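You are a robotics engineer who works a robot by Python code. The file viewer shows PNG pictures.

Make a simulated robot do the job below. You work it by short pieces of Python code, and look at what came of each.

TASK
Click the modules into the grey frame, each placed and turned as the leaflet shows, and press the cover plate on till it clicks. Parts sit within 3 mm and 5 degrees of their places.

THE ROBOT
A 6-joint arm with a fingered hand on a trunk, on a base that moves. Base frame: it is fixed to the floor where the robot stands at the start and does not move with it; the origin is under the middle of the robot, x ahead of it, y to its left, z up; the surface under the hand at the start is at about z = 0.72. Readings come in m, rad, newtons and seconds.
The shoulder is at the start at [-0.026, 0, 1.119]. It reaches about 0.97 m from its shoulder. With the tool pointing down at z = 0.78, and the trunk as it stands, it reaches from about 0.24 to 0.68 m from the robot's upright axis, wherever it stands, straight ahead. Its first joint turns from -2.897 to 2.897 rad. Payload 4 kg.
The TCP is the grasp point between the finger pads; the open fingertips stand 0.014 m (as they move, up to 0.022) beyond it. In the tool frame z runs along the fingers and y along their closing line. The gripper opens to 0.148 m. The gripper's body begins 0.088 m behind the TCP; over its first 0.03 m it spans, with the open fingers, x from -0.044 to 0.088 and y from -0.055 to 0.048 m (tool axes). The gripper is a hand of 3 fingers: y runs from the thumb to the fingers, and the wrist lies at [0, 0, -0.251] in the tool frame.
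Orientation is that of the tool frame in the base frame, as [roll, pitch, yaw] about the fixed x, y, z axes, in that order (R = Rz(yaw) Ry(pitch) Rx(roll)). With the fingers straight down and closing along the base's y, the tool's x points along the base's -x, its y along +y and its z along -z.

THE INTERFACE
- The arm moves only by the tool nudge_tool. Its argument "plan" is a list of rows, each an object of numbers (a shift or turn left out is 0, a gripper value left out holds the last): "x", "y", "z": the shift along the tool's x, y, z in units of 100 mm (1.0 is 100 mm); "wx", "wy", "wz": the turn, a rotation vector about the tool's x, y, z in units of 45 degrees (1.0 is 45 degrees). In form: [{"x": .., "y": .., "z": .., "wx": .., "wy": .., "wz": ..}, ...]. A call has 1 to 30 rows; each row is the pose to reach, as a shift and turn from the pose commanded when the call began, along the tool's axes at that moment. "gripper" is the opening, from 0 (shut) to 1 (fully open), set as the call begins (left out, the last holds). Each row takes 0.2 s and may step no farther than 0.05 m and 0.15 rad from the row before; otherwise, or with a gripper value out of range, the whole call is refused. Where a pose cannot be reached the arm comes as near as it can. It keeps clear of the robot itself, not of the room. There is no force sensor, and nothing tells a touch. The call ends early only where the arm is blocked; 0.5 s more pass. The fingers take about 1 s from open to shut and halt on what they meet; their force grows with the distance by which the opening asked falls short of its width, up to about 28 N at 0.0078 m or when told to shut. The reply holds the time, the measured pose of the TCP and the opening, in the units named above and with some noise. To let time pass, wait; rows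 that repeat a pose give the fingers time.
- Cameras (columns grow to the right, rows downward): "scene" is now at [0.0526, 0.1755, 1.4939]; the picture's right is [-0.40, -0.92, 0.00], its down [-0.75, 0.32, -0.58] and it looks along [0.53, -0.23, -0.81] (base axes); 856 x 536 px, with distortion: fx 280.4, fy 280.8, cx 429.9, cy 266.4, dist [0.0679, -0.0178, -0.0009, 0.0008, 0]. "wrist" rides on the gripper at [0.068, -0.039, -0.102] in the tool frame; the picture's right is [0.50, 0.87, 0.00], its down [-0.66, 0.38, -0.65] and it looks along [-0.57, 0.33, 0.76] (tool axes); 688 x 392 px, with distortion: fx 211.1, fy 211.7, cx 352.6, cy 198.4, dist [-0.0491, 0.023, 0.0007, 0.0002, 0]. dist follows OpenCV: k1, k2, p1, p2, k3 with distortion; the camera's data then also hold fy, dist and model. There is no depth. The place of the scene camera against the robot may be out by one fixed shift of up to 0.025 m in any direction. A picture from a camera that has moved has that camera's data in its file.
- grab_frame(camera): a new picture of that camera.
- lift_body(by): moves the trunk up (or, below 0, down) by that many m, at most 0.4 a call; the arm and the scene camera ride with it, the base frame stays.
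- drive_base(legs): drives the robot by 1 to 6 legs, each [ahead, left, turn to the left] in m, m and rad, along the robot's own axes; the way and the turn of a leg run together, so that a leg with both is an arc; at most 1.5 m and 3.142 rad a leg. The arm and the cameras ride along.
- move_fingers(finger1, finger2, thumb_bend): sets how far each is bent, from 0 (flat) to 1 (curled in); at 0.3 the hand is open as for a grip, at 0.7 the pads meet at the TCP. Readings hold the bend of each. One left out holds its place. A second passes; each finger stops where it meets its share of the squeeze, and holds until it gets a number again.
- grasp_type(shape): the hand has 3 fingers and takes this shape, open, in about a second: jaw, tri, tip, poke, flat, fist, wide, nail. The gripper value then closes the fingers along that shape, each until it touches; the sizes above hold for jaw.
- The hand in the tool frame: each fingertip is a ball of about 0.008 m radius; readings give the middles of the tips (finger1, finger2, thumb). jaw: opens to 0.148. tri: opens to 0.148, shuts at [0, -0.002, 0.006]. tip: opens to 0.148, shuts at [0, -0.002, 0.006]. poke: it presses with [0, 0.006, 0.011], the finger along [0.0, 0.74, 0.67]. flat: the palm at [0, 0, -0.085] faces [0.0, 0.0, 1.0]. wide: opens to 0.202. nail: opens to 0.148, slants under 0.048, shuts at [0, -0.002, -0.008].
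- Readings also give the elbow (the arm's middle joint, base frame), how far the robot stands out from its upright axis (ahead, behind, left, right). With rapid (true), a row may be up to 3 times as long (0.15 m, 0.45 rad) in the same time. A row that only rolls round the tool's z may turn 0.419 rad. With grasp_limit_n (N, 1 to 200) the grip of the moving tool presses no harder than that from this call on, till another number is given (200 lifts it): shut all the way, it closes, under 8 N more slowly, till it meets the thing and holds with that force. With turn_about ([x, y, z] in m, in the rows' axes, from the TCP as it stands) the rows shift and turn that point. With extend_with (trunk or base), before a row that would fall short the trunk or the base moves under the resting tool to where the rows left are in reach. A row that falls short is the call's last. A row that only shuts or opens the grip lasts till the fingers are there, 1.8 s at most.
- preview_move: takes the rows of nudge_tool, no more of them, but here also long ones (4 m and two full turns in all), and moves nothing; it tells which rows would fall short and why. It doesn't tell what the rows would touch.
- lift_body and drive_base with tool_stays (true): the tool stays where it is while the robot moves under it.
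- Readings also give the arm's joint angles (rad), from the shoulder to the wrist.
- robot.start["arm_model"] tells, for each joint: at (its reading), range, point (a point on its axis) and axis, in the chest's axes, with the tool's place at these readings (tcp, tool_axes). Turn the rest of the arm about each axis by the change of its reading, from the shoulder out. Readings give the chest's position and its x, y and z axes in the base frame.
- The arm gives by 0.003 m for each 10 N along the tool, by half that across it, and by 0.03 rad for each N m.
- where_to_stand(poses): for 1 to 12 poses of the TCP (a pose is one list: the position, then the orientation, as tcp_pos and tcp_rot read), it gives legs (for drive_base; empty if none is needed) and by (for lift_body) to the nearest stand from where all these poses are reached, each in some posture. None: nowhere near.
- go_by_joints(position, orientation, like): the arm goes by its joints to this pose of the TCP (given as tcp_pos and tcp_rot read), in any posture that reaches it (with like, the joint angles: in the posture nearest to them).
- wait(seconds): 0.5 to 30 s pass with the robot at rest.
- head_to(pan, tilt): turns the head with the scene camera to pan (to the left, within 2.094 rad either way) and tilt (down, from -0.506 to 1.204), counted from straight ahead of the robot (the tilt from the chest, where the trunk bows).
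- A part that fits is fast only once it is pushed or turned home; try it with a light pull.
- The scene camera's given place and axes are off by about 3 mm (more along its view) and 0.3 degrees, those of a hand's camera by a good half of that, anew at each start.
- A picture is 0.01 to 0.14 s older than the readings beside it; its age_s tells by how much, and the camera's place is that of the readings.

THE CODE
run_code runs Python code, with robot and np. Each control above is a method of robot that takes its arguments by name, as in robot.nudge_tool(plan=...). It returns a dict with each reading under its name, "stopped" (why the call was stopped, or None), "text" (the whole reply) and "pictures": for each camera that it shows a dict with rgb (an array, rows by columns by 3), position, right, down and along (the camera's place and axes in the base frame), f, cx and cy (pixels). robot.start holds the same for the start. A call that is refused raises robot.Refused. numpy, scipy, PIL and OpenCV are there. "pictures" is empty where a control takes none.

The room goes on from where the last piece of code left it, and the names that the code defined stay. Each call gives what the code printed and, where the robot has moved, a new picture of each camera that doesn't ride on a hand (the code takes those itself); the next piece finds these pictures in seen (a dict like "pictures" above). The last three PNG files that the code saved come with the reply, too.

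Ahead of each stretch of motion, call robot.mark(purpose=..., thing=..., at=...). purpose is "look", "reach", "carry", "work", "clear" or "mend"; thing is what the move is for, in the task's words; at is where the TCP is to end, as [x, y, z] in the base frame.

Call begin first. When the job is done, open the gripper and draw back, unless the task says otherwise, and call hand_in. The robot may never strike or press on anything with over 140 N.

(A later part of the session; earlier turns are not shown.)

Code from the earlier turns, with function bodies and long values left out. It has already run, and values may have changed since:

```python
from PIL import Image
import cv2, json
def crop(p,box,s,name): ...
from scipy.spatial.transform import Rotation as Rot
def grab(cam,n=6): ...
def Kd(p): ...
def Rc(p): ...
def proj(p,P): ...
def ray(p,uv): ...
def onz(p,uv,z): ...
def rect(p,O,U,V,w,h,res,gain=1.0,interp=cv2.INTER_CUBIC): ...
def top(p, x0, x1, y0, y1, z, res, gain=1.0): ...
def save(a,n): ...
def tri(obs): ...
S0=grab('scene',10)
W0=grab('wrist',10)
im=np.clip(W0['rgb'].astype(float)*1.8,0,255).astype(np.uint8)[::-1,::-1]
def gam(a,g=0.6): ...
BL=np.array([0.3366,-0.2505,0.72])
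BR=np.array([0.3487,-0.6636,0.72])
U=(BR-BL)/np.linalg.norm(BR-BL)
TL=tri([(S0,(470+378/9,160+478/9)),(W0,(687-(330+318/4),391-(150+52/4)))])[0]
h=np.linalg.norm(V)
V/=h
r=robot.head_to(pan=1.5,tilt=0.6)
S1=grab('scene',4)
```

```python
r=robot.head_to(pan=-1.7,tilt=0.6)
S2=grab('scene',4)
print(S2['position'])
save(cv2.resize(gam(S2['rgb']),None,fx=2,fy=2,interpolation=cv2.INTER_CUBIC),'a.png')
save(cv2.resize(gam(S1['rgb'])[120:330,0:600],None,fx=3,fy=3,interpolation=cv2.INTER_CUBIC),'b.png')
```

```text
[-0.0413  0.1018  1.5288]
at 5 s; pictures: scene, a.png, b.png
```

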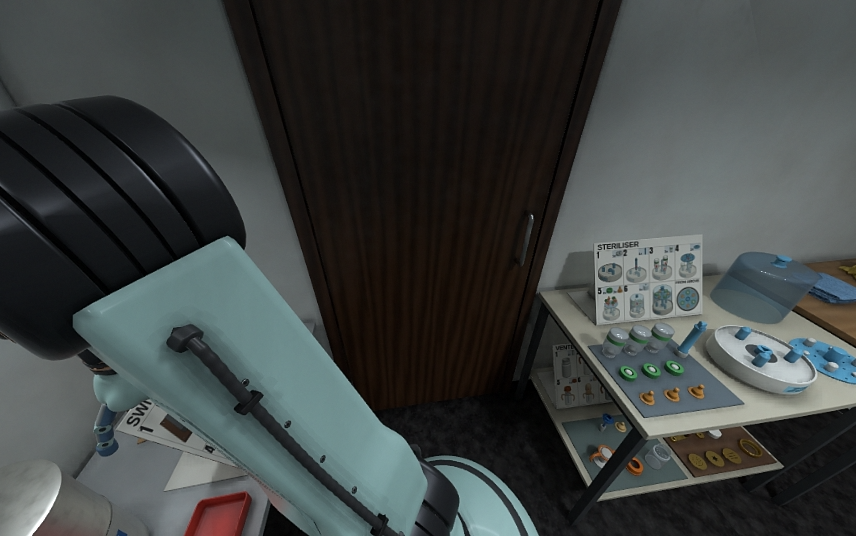

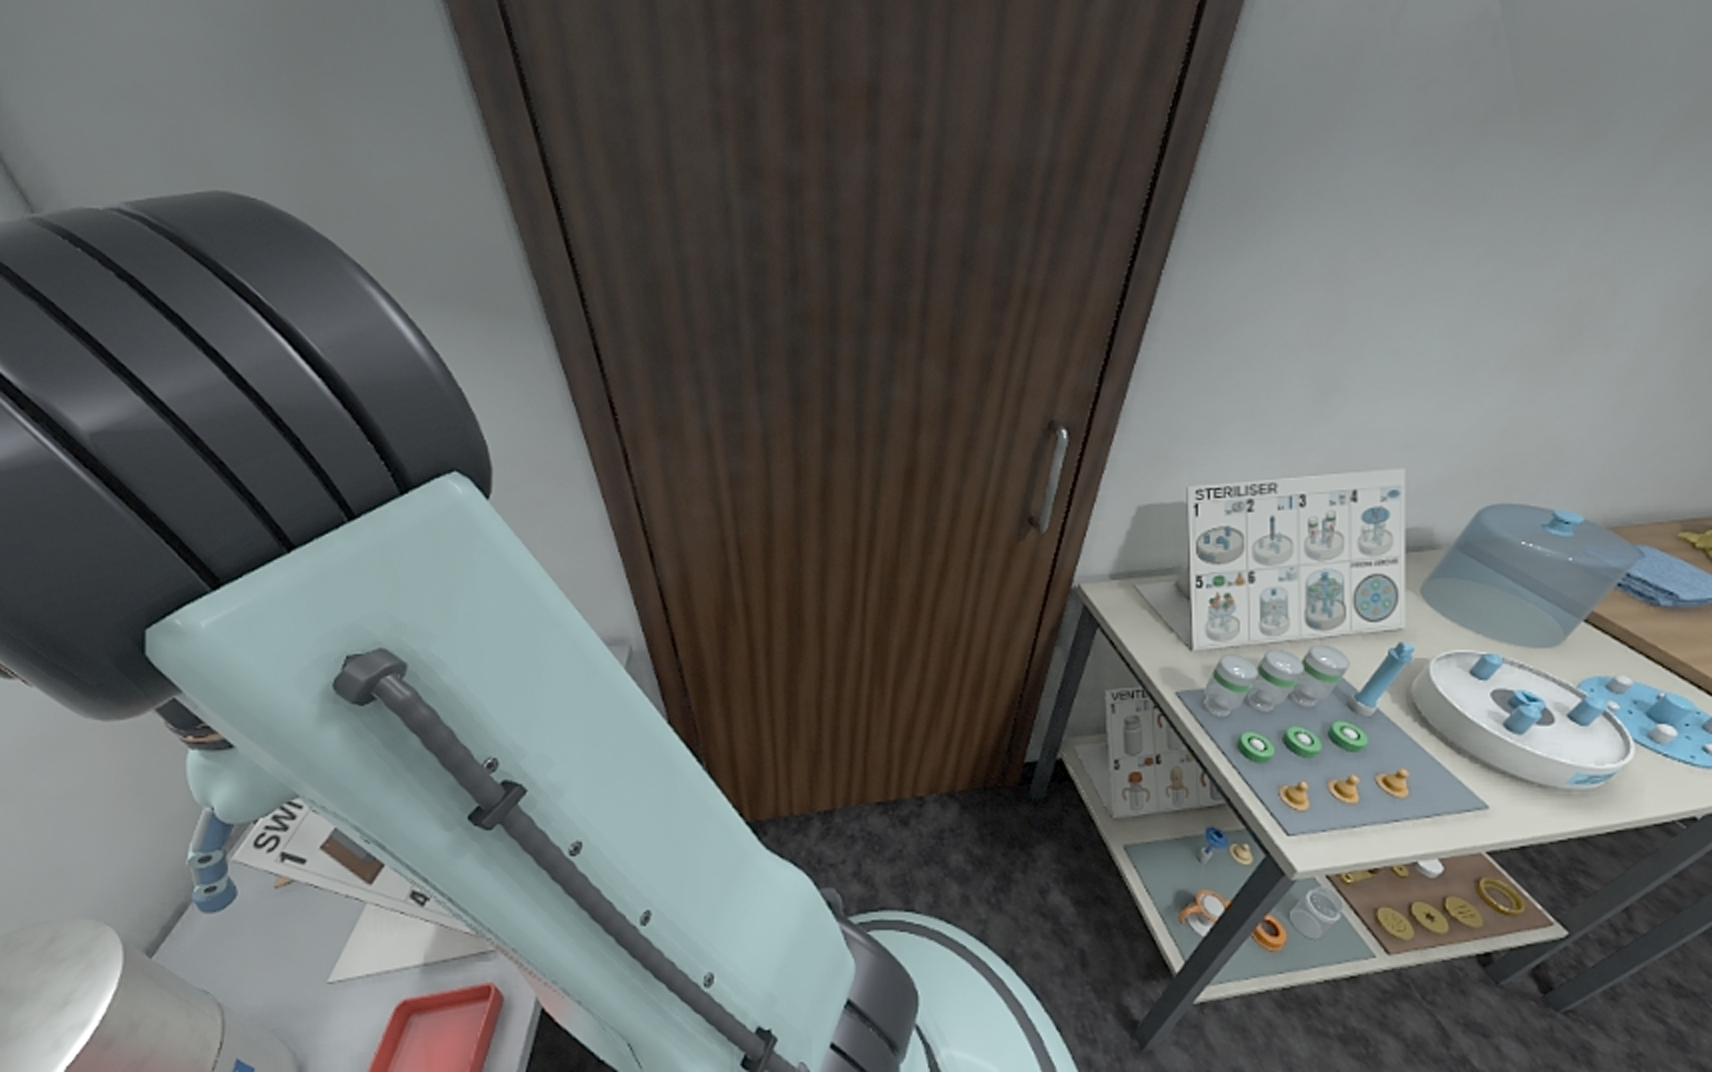

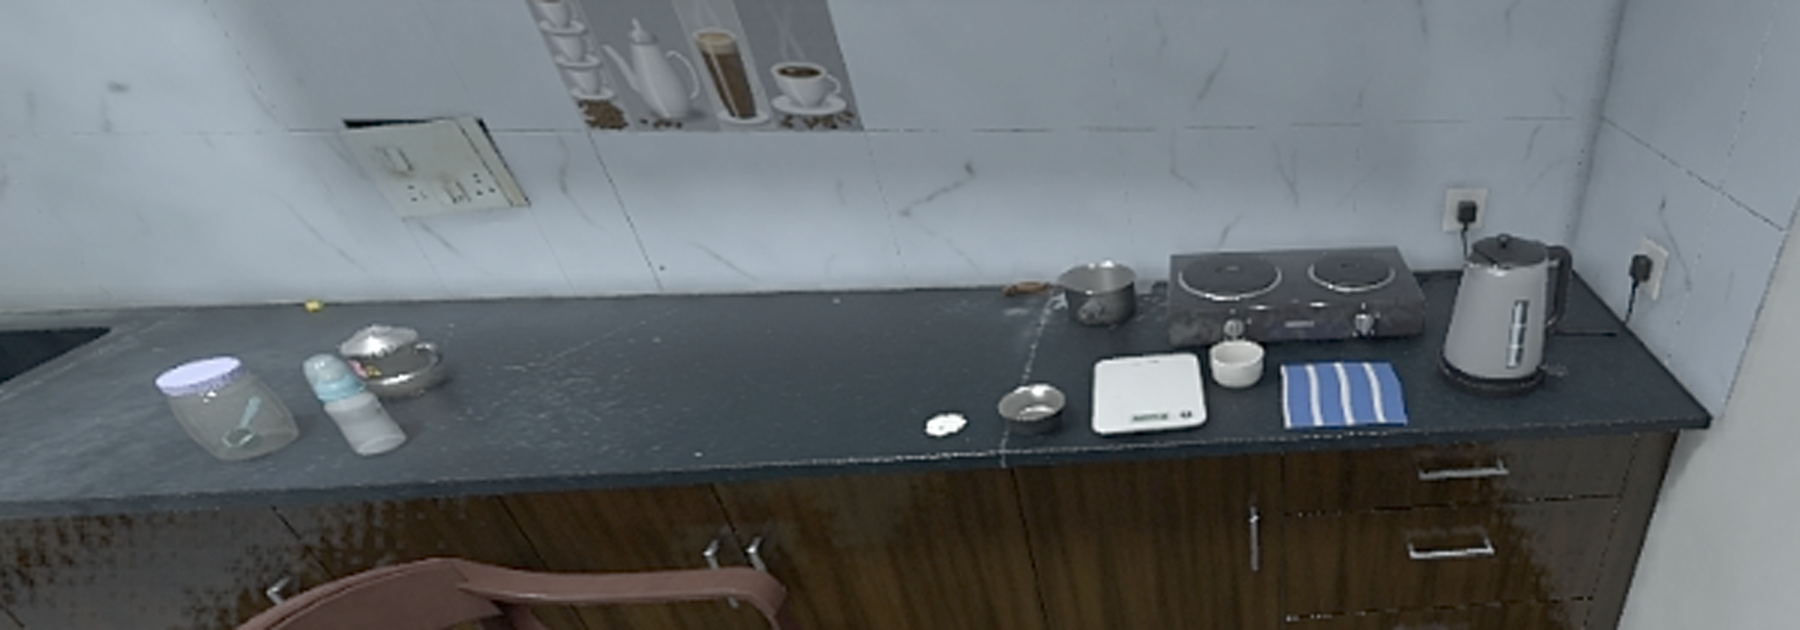

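```python
print('skirting top/bottom',onz(S0,[(200/2,893/2),(500/2,765/2)],0.0))
print('S1 floor corner',onz(S1,[(1063/2,716/2),(1185/2,985/2)],0.0))
print('counter at wall',onz(S1,[(1140/2,520/2),(1050/2,420/2)],0.85))
print('table back',onz(S0,[(300+45/6,220+262/6),(300+700/6,220+52/6)],0.72))
print('urn lid left edge',tri([(S0,(417,196)),(W0,(800/2,580/2))]))
print('urn knob',tri([(S0,(450.5,187)),(W0,(680/2,615/2))]))
print('right wall',onz(S2,[(760/2,820/2),(1020/2,782/2)],0.0))
R0=np.diag([-1.,1,-1])
def Rz(deg): return Rot.from_euler('z',deg,degrees=True).as_matrix()
def Rpsi(deg): return Rz(deg)@R0
cmd=[np.array([0.3456,-0.2223,1.0402]),R0.copy()]
last=robot.start
def pose(r): return np.array(r['tcp_pos']),Rot.from_euler('xyz',r['tcp_rot']).as_matrix()
def rows_of(ps,Rs,base=None):
    p0,Q0=base or cmd; out=[]
    for p,R in zip(ps,Rs):
        d=Q0.T@(p-p0)/0.1; w=Rot.from_matrix(Q0.T@R).as_rotvec()/(np.pi/4)
        out.append(dict(x=float(d[0]),y=float(d[1]),z=float(d[2]),wx=float(w[0]),wy=float(w[1]),wz=float(w[2])))
    return out
def path(vias,step=0.04,astep=0.135,blend=0.04,base=None,ease=True,nmin=1):
    # polyline through vias [(p,R)], corners rounded, eased at both ends
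    p0,Q0=base or cmd
    P=[p0]+[np.array(v[0],float) for v in vias]; Q=[Q0]+[v[1] for v in vias]
    dp=[];dR=[]
    for i in range(len(P)-1):
        w=Rot.from_matrix(Q[i].T@Q[i+1]).as_rotvec()
        L=max(np.linalg.norm(P[i+1]-P[i])/step,np.linalg.norm(w)/astep); n=max(2,int(L*40))
        for t in np.arange(n)/n:
            dp.append(P[i]+(P[i+1]-P[i])*t); dR.append(Q[i]@Rot.from_rotvec(w*t).as_matrix())
    dp.append(P[-1]);dR.append(Q[-1]); dp=np.array(dp)
    k=int(blend/step*40)
    if len(vias)>1 and k>1:
        sm=dp.copy()
        for i in range(len(dp)):
            h=min(k,i,len(dp)-1-i); sm[i]=dp[i-h:i+h+1].mean(0)
        dp=sm
    L=(len(dp)-1)/40.
    n=max(nmin,int(np.ceil(L+(1.0 if ease and L>1 else 0))))
    if ease and n>=3:
        v=np.ones(n); v[0]=0.55; v[-1]=0.45; s=np.cumsum(v)/v.sum()
    else: s=np.arange(1,n+1)/n
    idx=np.round(s*(len(dp)-1)).astype(int)
    return [dp[i] for i in idx],[dR[i] for i in idx]
def show(r):
    p,R=pose(r); e=Rot.from_matrix(R@cmd[1].T).as_rotvec()
    print('t',r['time_s'],'stop',r['stopped'],'tcp',p,'err mm',np.round((p-cmd[0])*1000,1),'deg',np.round(np.degrees(e),2),'grip',r['grip_width'],'bend',r['bend'],'q',r['joint angles'])
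def go(vias,gripper=None,quiet=False,kw={},**k):
    global last
    ps,Rs=path(vias,**k)
    for a in range(0,len(ps),30):
        args=dict(plan=rows_of(ps[a:a+30],Rs[a:a+30]),**kw)
        if gripper is not None and a==0: args['gripper']=gripper
        r=robot.nudge_tool(**args); last=r
        cmd[0],cmd[1]=ps[a:a+30][-1].copy(),Rs[a:a+30][-1].copy()
        if r['stopped']: print(r['text']); break
    if not quiet: show(r)
    return r
def prev(vias,base=None,**k):
    ps,Rs=path(vias,base=base,**k); sel=np.unique(np.linspace(0,len(ps)-1,min(len(ps),30)).astype(int))
    r=robot.preview_move(plan=rows_of([ps[i] for i in sel],[Rs[i] for i in sel])); print(len(ps),r['text']); return r
prev([((0.29,-0.50,0.94),Rpsi(-35))])
```

```text
skirting top/bottom [[0.71759385 1.43842424 0.        ]
 [0.73574517 0.84876266 0.        ]]
S1 floor corner [[0.72294037 1.45666824 0.        ]
 [0.72018165 0.76564532 0.        ]]
counter at wall [[0.66656954 1.31583024 0.85      ]
 [0.66447288 1.86696727 0.85      ]]
table back [[ 0.73269689  0.3321481   0.72      ]
 [ 0.73754816 -0.06581013  0.72      ]]
urn lid left edge (array([ 0.56655684, -0.01323226,  0.99015036]), [array([ 1.3, 11.2]), array([-6.4, 15.5])])
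urn knob (array([ 0.58041106, -0.11056786,  1.00964202]), [array([-0.1,  0.9]), array([-0.9,  1.3])])
right wall [[ 0.12175839 -0.77246041  0.        ]
 [-0.62445709 -0.78948805  0.        ]]
9 every row is in reach
fingertips at the last pose, as now bent (base frame): [[0.256, -0.426, 0.933], [0.372, -0.507, 0.933], [0.243, -0.567, 0.933]]
at 5 s; pictures: scene
```

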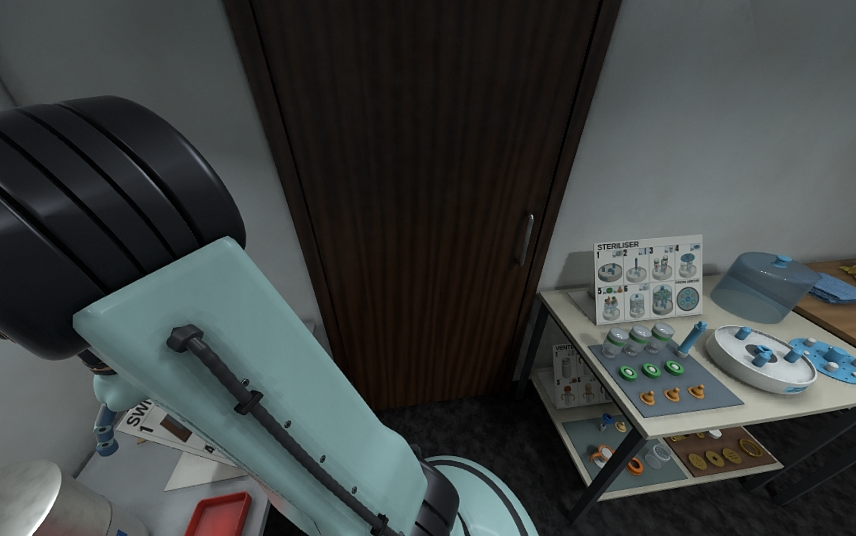

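```python
robot.mark(purpose="look",thing="leaflet",at=[0.31,-0.52,0.93])
go([((0.31,-0.52,0.93),Rpsi(-35))])
W1=grab('wrist',10)
save(cv2.resize(gam(W1['rgb'],0.8)[::-1,::-1],None,fx=2,fy=2,interpolation=cv2.INTER_CUBIC),'a.png')
save(rect(W1,BL-V*(h+.01)+U*.13,U,V,0.30,h+.02,0.00025,1.5),'b.png')
```

```text
t 7.7 stop None tcp [ 0.3113 -0.5186  0.9277] err mm [ 1.3  1.4 -2.3] deg [ 0.04 -0.1  -0.16] grip 0.148 bend [0.3, 0.3, 0.3] q [1.012, 0.785, 0.0, 1.283, 0.143, 1.004, -2.042]
at 8 s; pictures: scene, a.png, b.png
```

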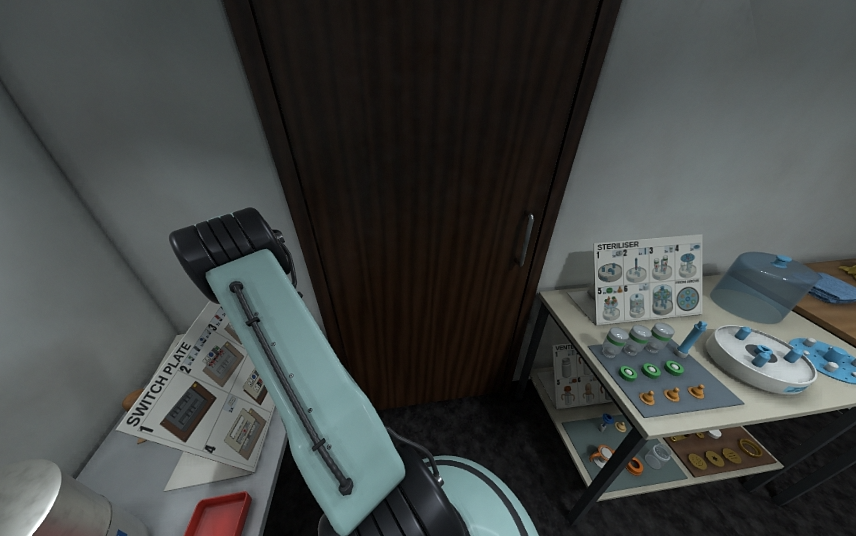

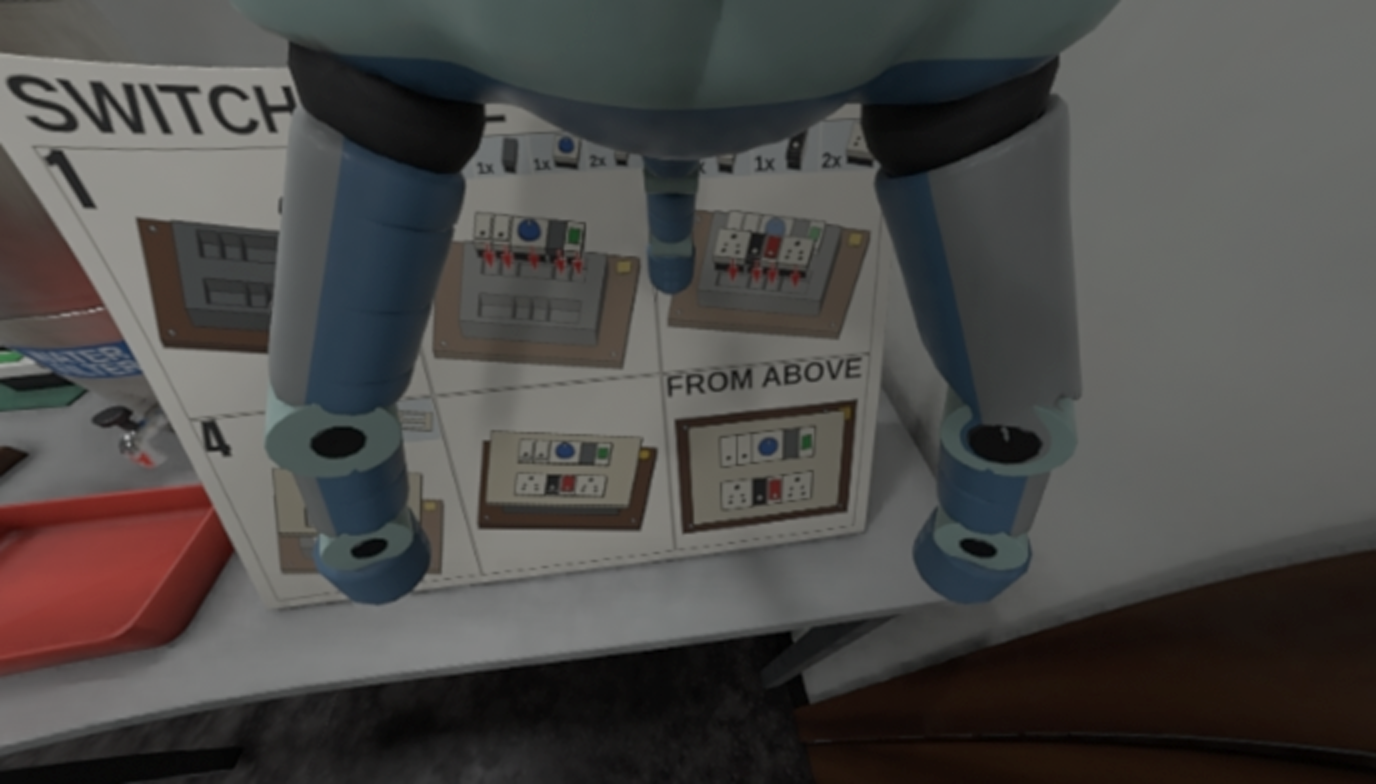

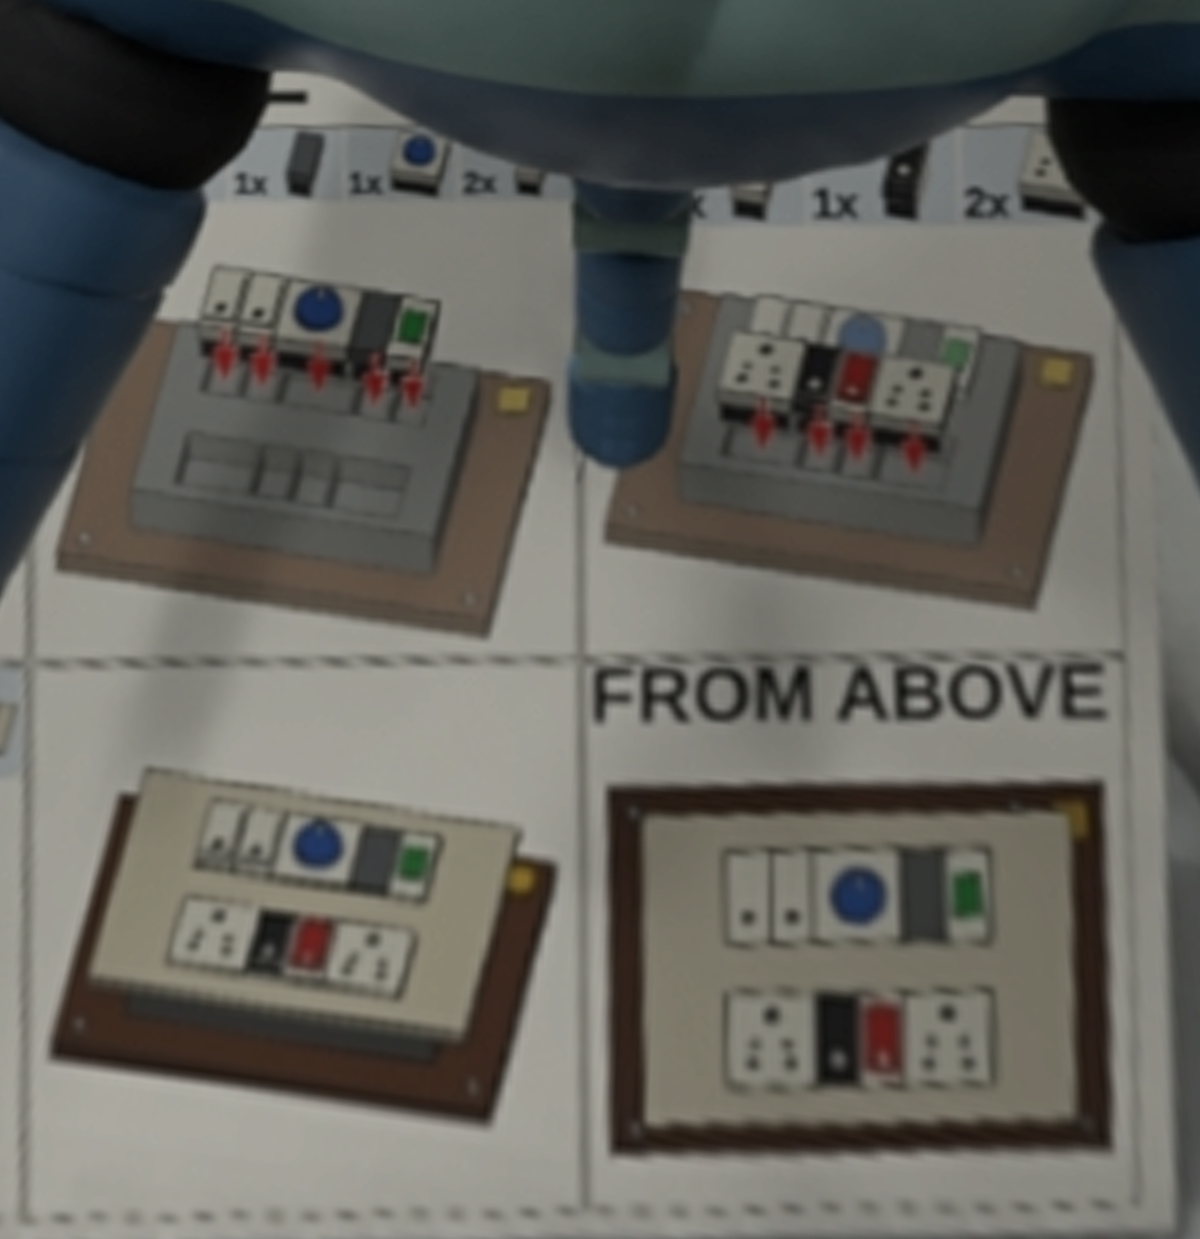

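```python
save(rect(W1,BL-V*(0.24)+U*.14,U,V,0.28,0.09,0.00017,1.6),'c.png')
via=[((0.35,-0.45,1.07),Rpsi(-45)),((0.49,-0.33,1.09),Rpsi(-65))]
r=prev(via)
if 'every row' in r['text']:
    robot.mark(purpose="look",thing="cover plate",at=[0.49,-0.33,1.09])
    go(via)
    robot.head_to(pan=-0.1,tilt=1.05)
    W2=grab('wrist',8)
    save(cv2.resize(gam(W2['rgb'],0.7)[::-1,::-1],None,fx=2,fy=2,interpolation=cv2.INTER_CUBIC),'a.png')
```

```text
10 every row is in reach
fingertips at the last pose, as now bent (base frame): [[0.498, -0.248, 1.083], [0.558, -0.377, 1.083], [0.416, -0.365, 1.083]]
t 10.0 stop None tcp [ 0.4899 -0.3288  1.087 ] err mm [-0.1  1.2 -3. ] deg [-0.22  0.06  0.11] grip 0.148 bend [0.3, 0.3, 0.3] q [0.599, 0.574, 0.0, 1.121, 0.075, 1.332, -1.051]
at 12 s; pictures: scene, c.png, a.png
```

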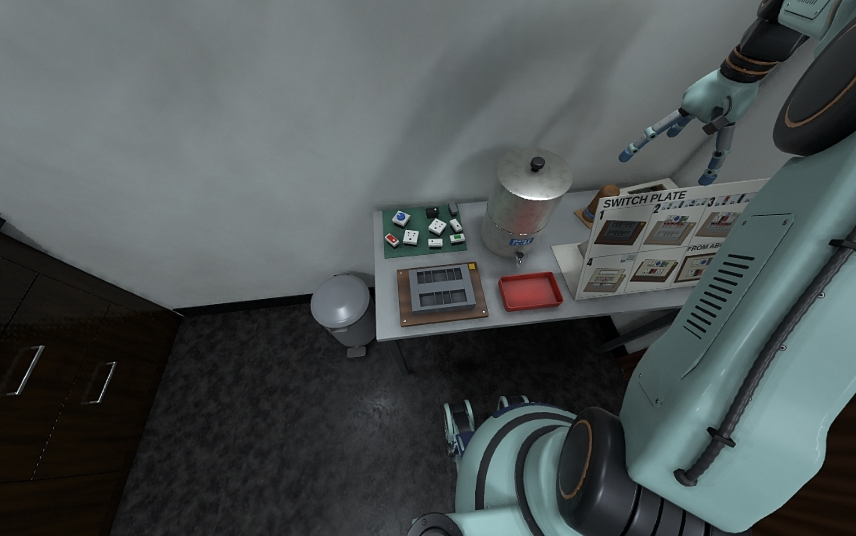

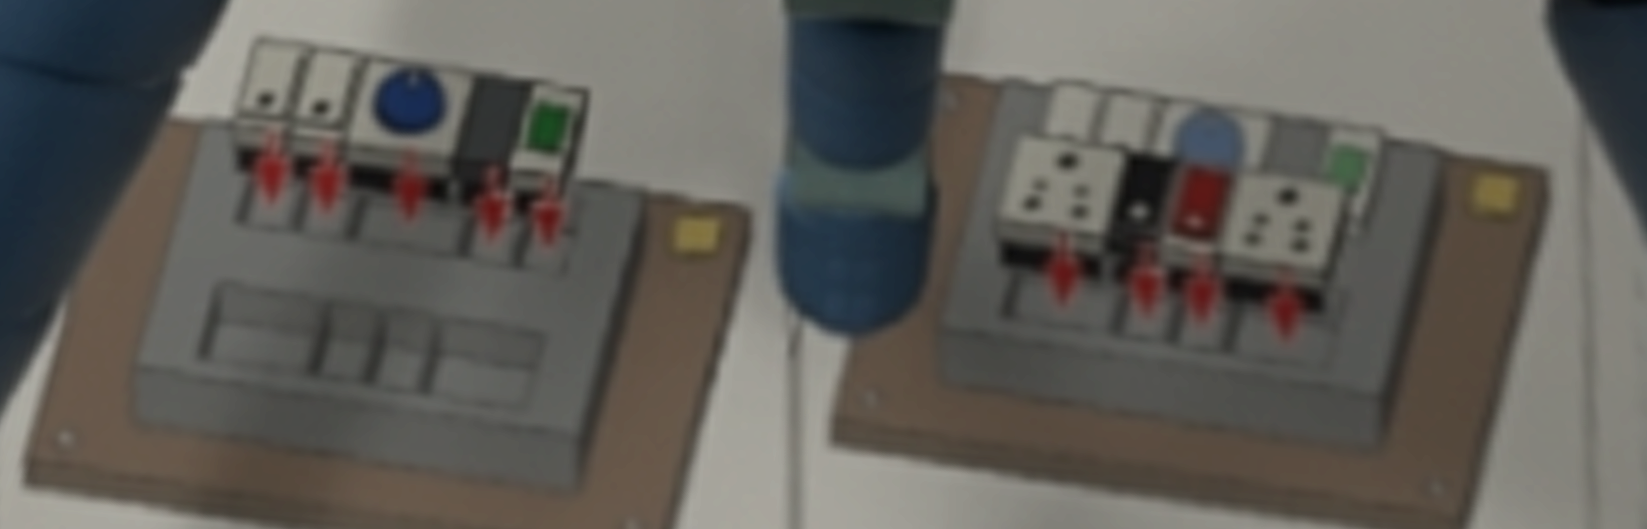

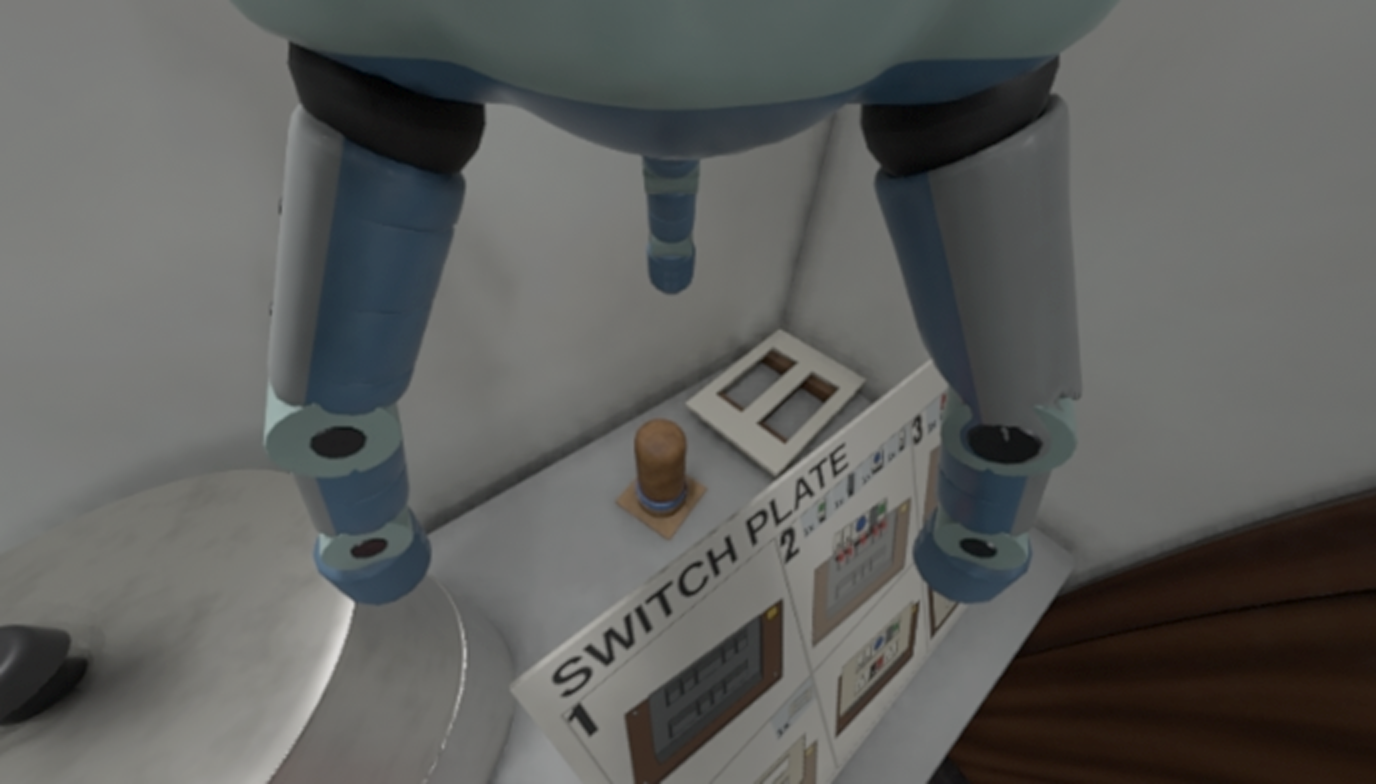

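```python
S3=grab('scene',10)
def wf(u,v): return (687.5-(u+.5)/2, 391.5-(v+.5)/2)   # from flipped 2x picture to raw pixel
crop(S3,(560,160,700,240),9,'a.png')
save(top(W2,0.40,0.80,-0.80,-0.2,0.75,0.0005,1.5),'b.png')
save(top(S3,0.28,0.76,0.0,0.36,0.745,0.0004,1.2),'c.png')
```

```text
at 12 s; pictures: a.png, b.png, c.png
```

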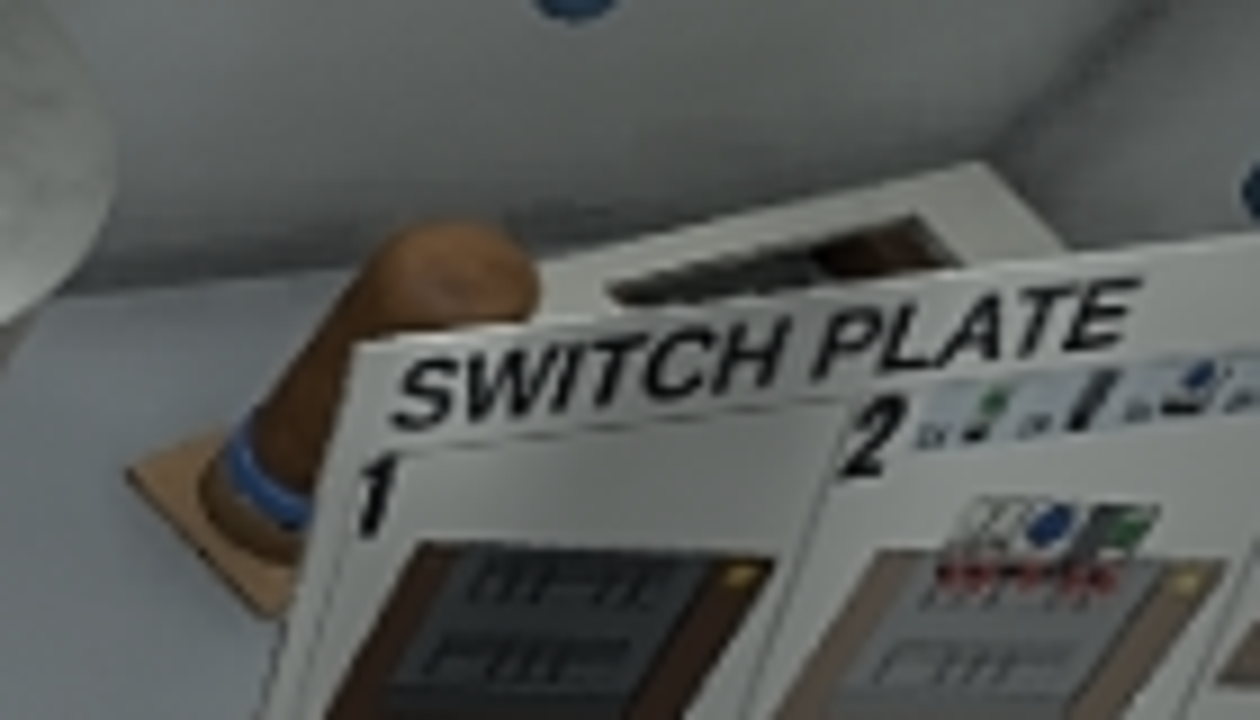

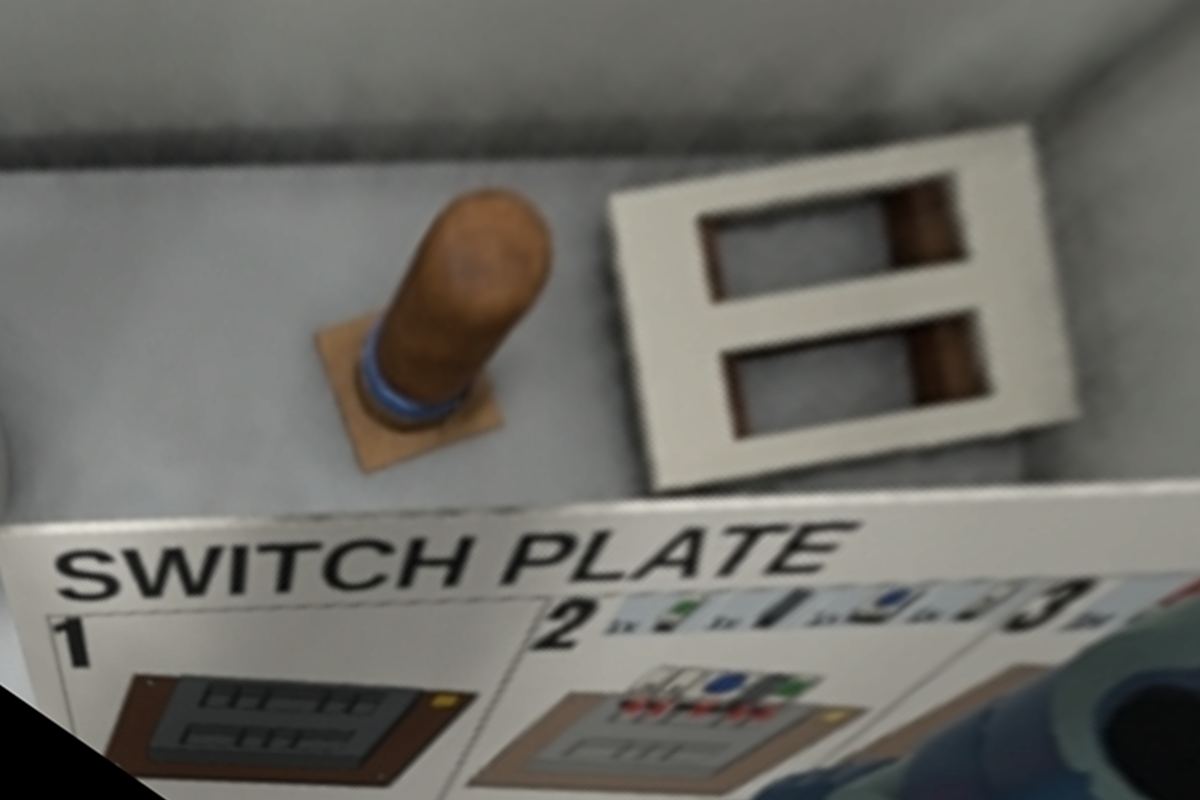

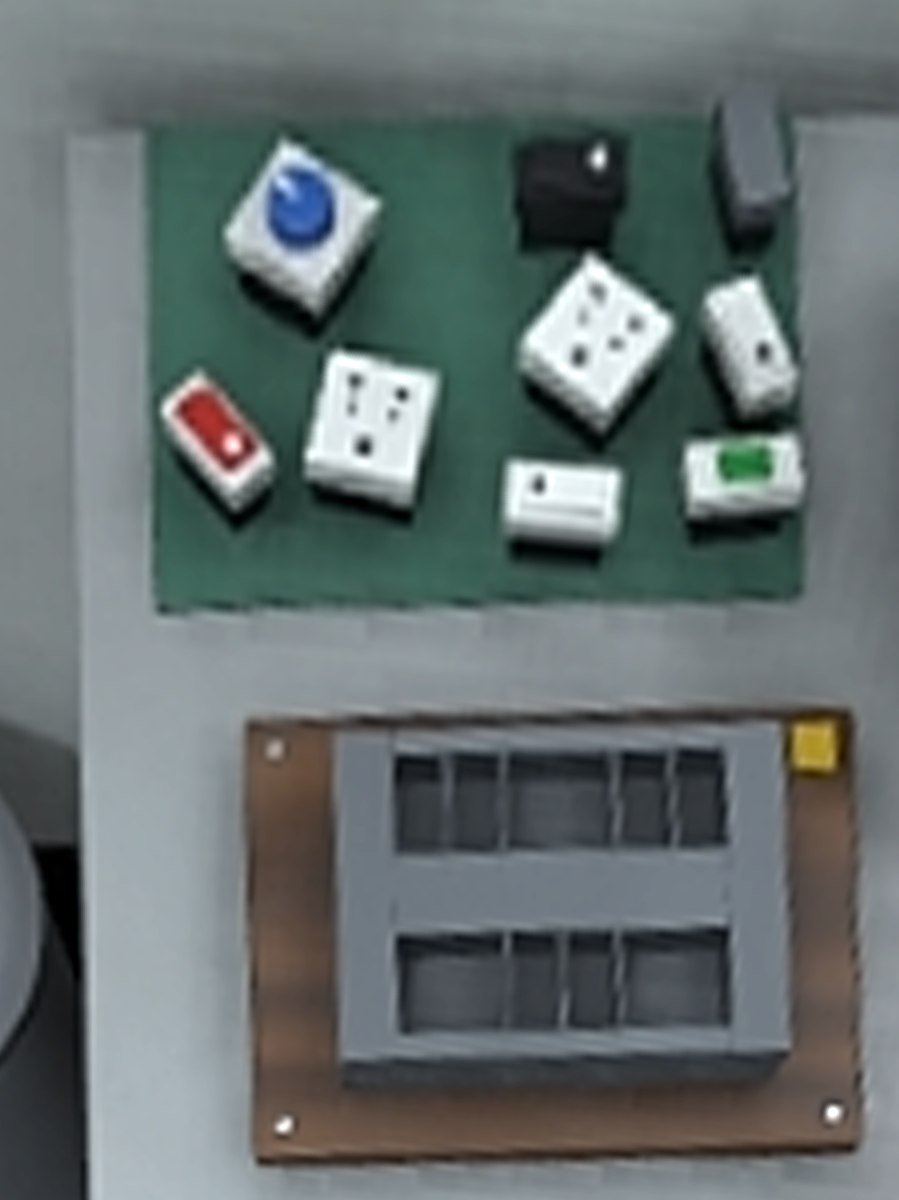

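```python
save(gam(top(S3,-0.3,0.8,-0.8,0.9,0.0,0.0015)),'a.png')
save(gam(top(S3,-0.3,0.8,-0.8,0.9,0.12,0.0015)),'b.png')
print(last['text'])
print(tri([(S3,(560+978/9,160+160/9)),(W2,wf(782,329))]))
print('leaflet TL',tri([(S3,(560+354/9,160+343/9)),(W2,wf(511,686))]))
print('leaflet TL',tri([(W0,(687-(330+318/4),391-(150+52/4))),(W2,wf(511,686)),(S3,(560+354/9,160+343/9))]))
print('coaster',tri([(S3,(560+124/9,160+471/9)),(W2,wf(616,502))]))
```

```text
time_s: 10.0
tcp_pos: [0.4899, -0.3288, 1.087]
tcp_rot: [-3.139, 0.003, 2.009]
grip_width: 0.148
shape: jaw
bend: [0.3, 0.3, 0.3]
fingertips: [[0.0708, 0.0402, 0.0056], [-0.0708, 0.0417, 0.0056], [-0.0005, -0.0816, 0.0064]]
joint angles: [0.599, 0.574, 0.0, 1.121, 0.075, 1.332, -1.051]
elbow: [0.2064, -0.1323, 1.385]
joints allow a turn about the tool's z of: [4.014, -1.92]
trunk travel left (down, up): [-0.27, 0.047]
robot x, y, heading: [0.0007, 0.0007, -0.003]
stands out: [0.57, 0.282, 0.34, 0.389]
chest position: [-0.0555, -0.0003, 1.1232]
chest axes: [[0.9904, -0.0001, -0.1379], [0.0001, 1.0, -0.0001], [0.1379, 0.0001, 0.9904]]
head pan, tilt: [-1.7, 0.599]
(array([ 0.74110869, -0.71608227,  0.74617577]), [array([1.9, 0.5]), array([1.9, 0.1])])
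leaflet TL (array([ 0.48058733, -0.24175476,  0.97801794]), [array([0.7, 1. ]), array([2.9, 1.9])])
leaflet TL (array([ 0.48098746, -0.24269225,  0.97873334]), [array([ 1.7, -0.5]), array([2.3, 3.2]), array([1.2, 0.6])])
coaster (array([ 0.65154765, -0.36239425,  0.71462652]), [array([0.6, 0.8]), array([1.2, 0.7])])
at 12 s; pictures: a.png, b.png
```

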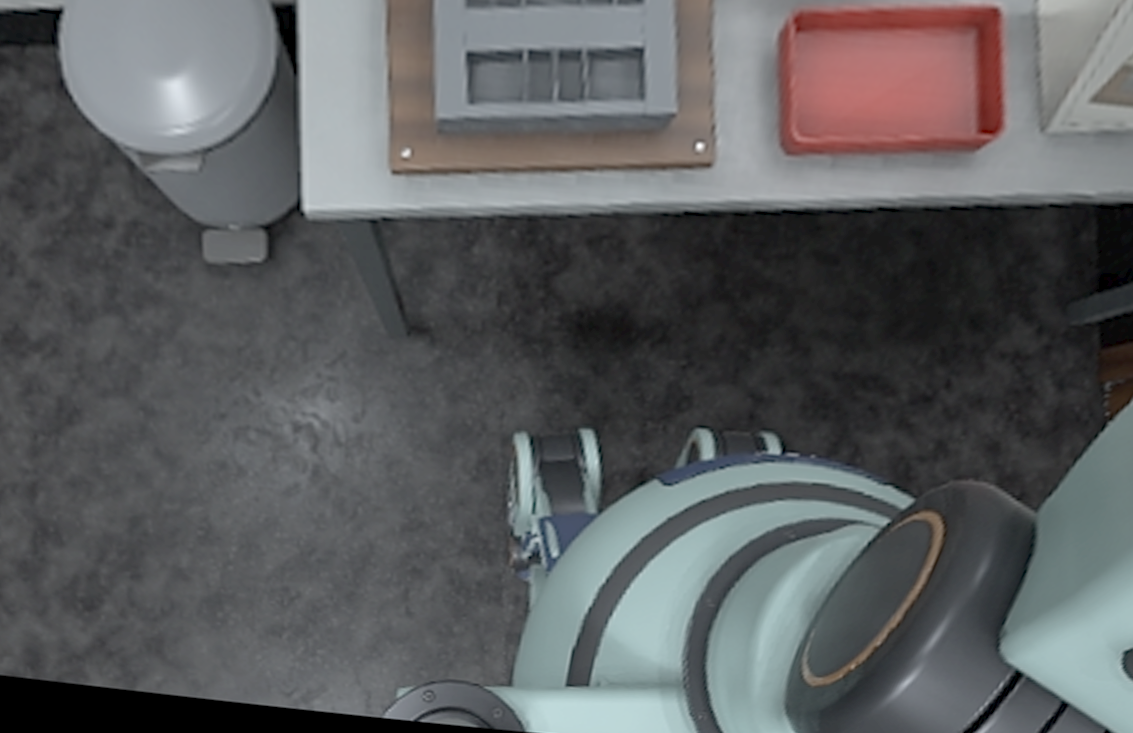

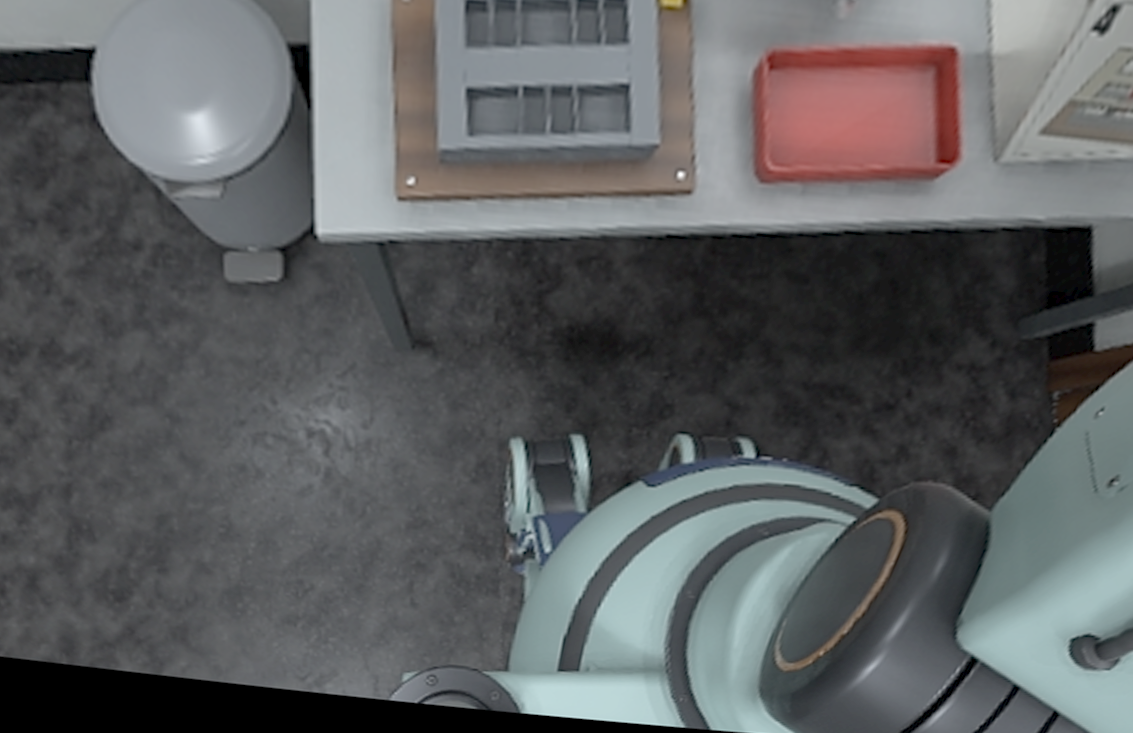

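```python
robot.mark(purpose="reach",thing="modules",at=[0.43,0.14,0.89])
go([((0.40,-0.26,1.08),Rpsi(-55)),((0.38,-0.10,1.04),Rpsi(-40))])
off=cmd[0]-pose(last)[0]
r=robot.drive_base(legs=[[0.05,0.24,0.0]]); last=r
print(r['text'])
p,R=pose(r); cmd[0]=p+off; cmd[1]=R
W3=grab('wrist',8)
save(cv2.resize(gam(W3['rgb'],0.7)[::-1,::-1],None,fx=2,fy=2,interpolation=cv2.INTER_CUBIC),'a.png')
```

```text
t 14.1 stop None tcp [ 0.3805 -0.0999  1.0393] err mm [ 0.5  0.1 -0.7] deg [-0.14 -0.03 -0.03] grip 0.148 bend [0.3, 0.3, 0.3] q [0.257, 0.101, 0.0, 2.007, 0.04, 0.899, -1.152]
time_s: 20.4
tcp_pos: [0.4186, 0.0852, 1.0386]
tcp_rot: [-3.14, 0.0, 2.443]
grip_width: 0.148
shape: jaw
bend: [0.3, 0.3, 0.3]
fingertips: [[0.0708, 0.0402, 0.0056], [-0.0708, 0.0417, 0.0056], [-0.0005, -0.0816, 0.0064]]
joint angles: [0.258, 0.101, 0.0, 2.005, 0.044, 0.901, -1.157]
elbow: [0.1367, 0.165, 1.4772]
trunk travel left (down, up): [-0.27, 0.047]
robot x, y, heading: [0.0375, 0.1867, 0.002]
stands out: [0.471, 0.282, 0.341, 0.26]
chest position: [-0.0178, 0.1853, 1.1241]
chest axes: [[0.9905, 0.0, -0.1378], [0.0, 1.0, 0.0], [0.1378, 0.0, 0.9905]]
head pan, tilt: [-0.099, 1.051]
stopped in leg 1: the robot was blocked (the scanner: something stands in the base's way); the commanded pose is now the measured one
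at 20 s; pictures: scene, a.png
```

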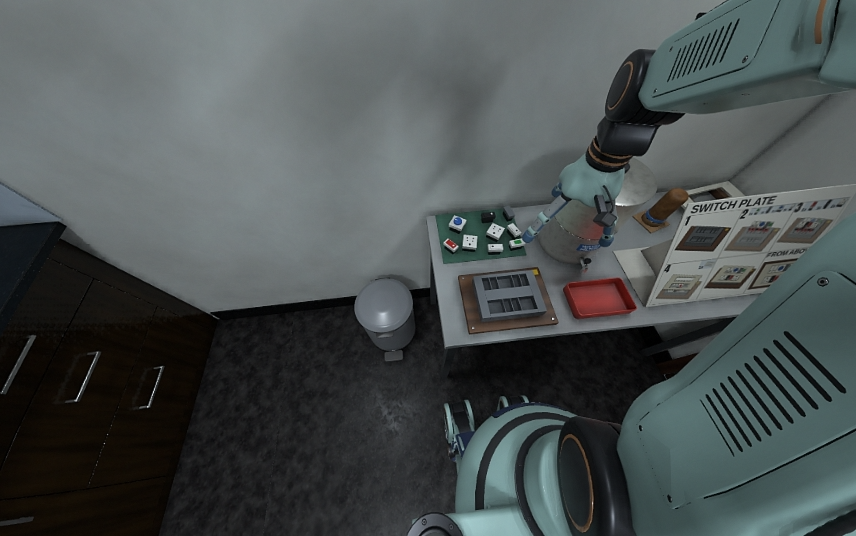

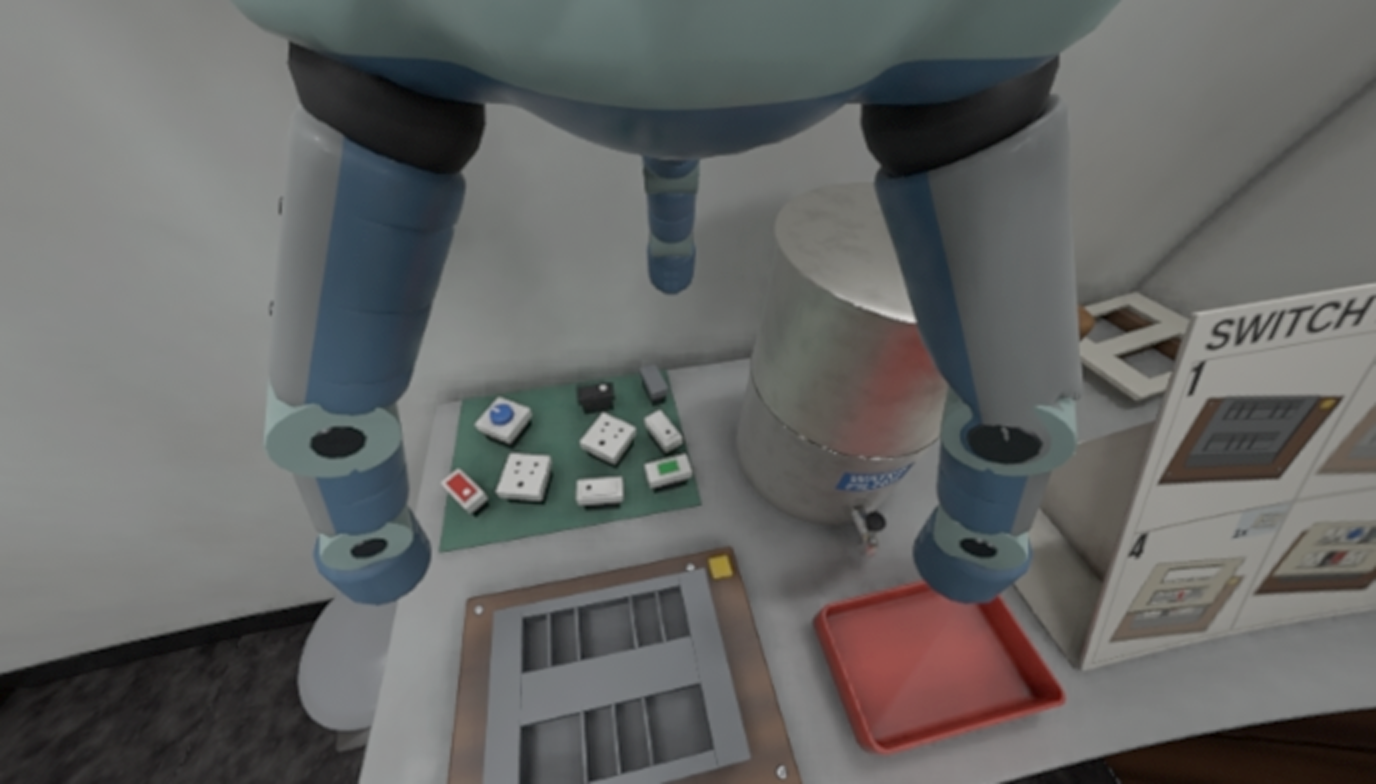

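```python
cmd[0],cmd[1]=pose(last)
S4=grab('scene',8)
robot.mark(purpose="reach",thing="dimmer module",at=[0.655,0.26,0.75])
go([((0.455,0.155,0.885),Rpsi(-28))],gripper=0.8)
print(last['fingertips'])
W4=grab('wrist',10)
save(cv2.resize(gam(W4['rgb'],0.7)[::-1,::-1],None,fx=2,fy=2,interpolation=cv2.INTER_CUBIC),'a.png')
save(top(W4,0.30,0.76,0.0,0.36,0.75,0.0004,1.3),'b.png')
save(top(W3,0.30,0.76,0.0,0.36,0.75,0.0004,1.3),'c.png')
```

```text
t 22.1 stop None tcp [0.4544 0.1544 0.8844] err mm [-0.6 -0.6 -0.6] deg [-0.16  0.15  0.18] grip 0.1158 bend [0.38, 0.38, 0.39] q [0.07, 0.435, 0.0, 2.035, 0.014, 0.538, -1.164]
[[0.0584, 0.0346, 0.0057], [-0.0584, 0.0342, 0.006], [0.0005, -0.067, 0.0061]]
at 22 s; pictures: scene, a.png, b.png, c.png
```

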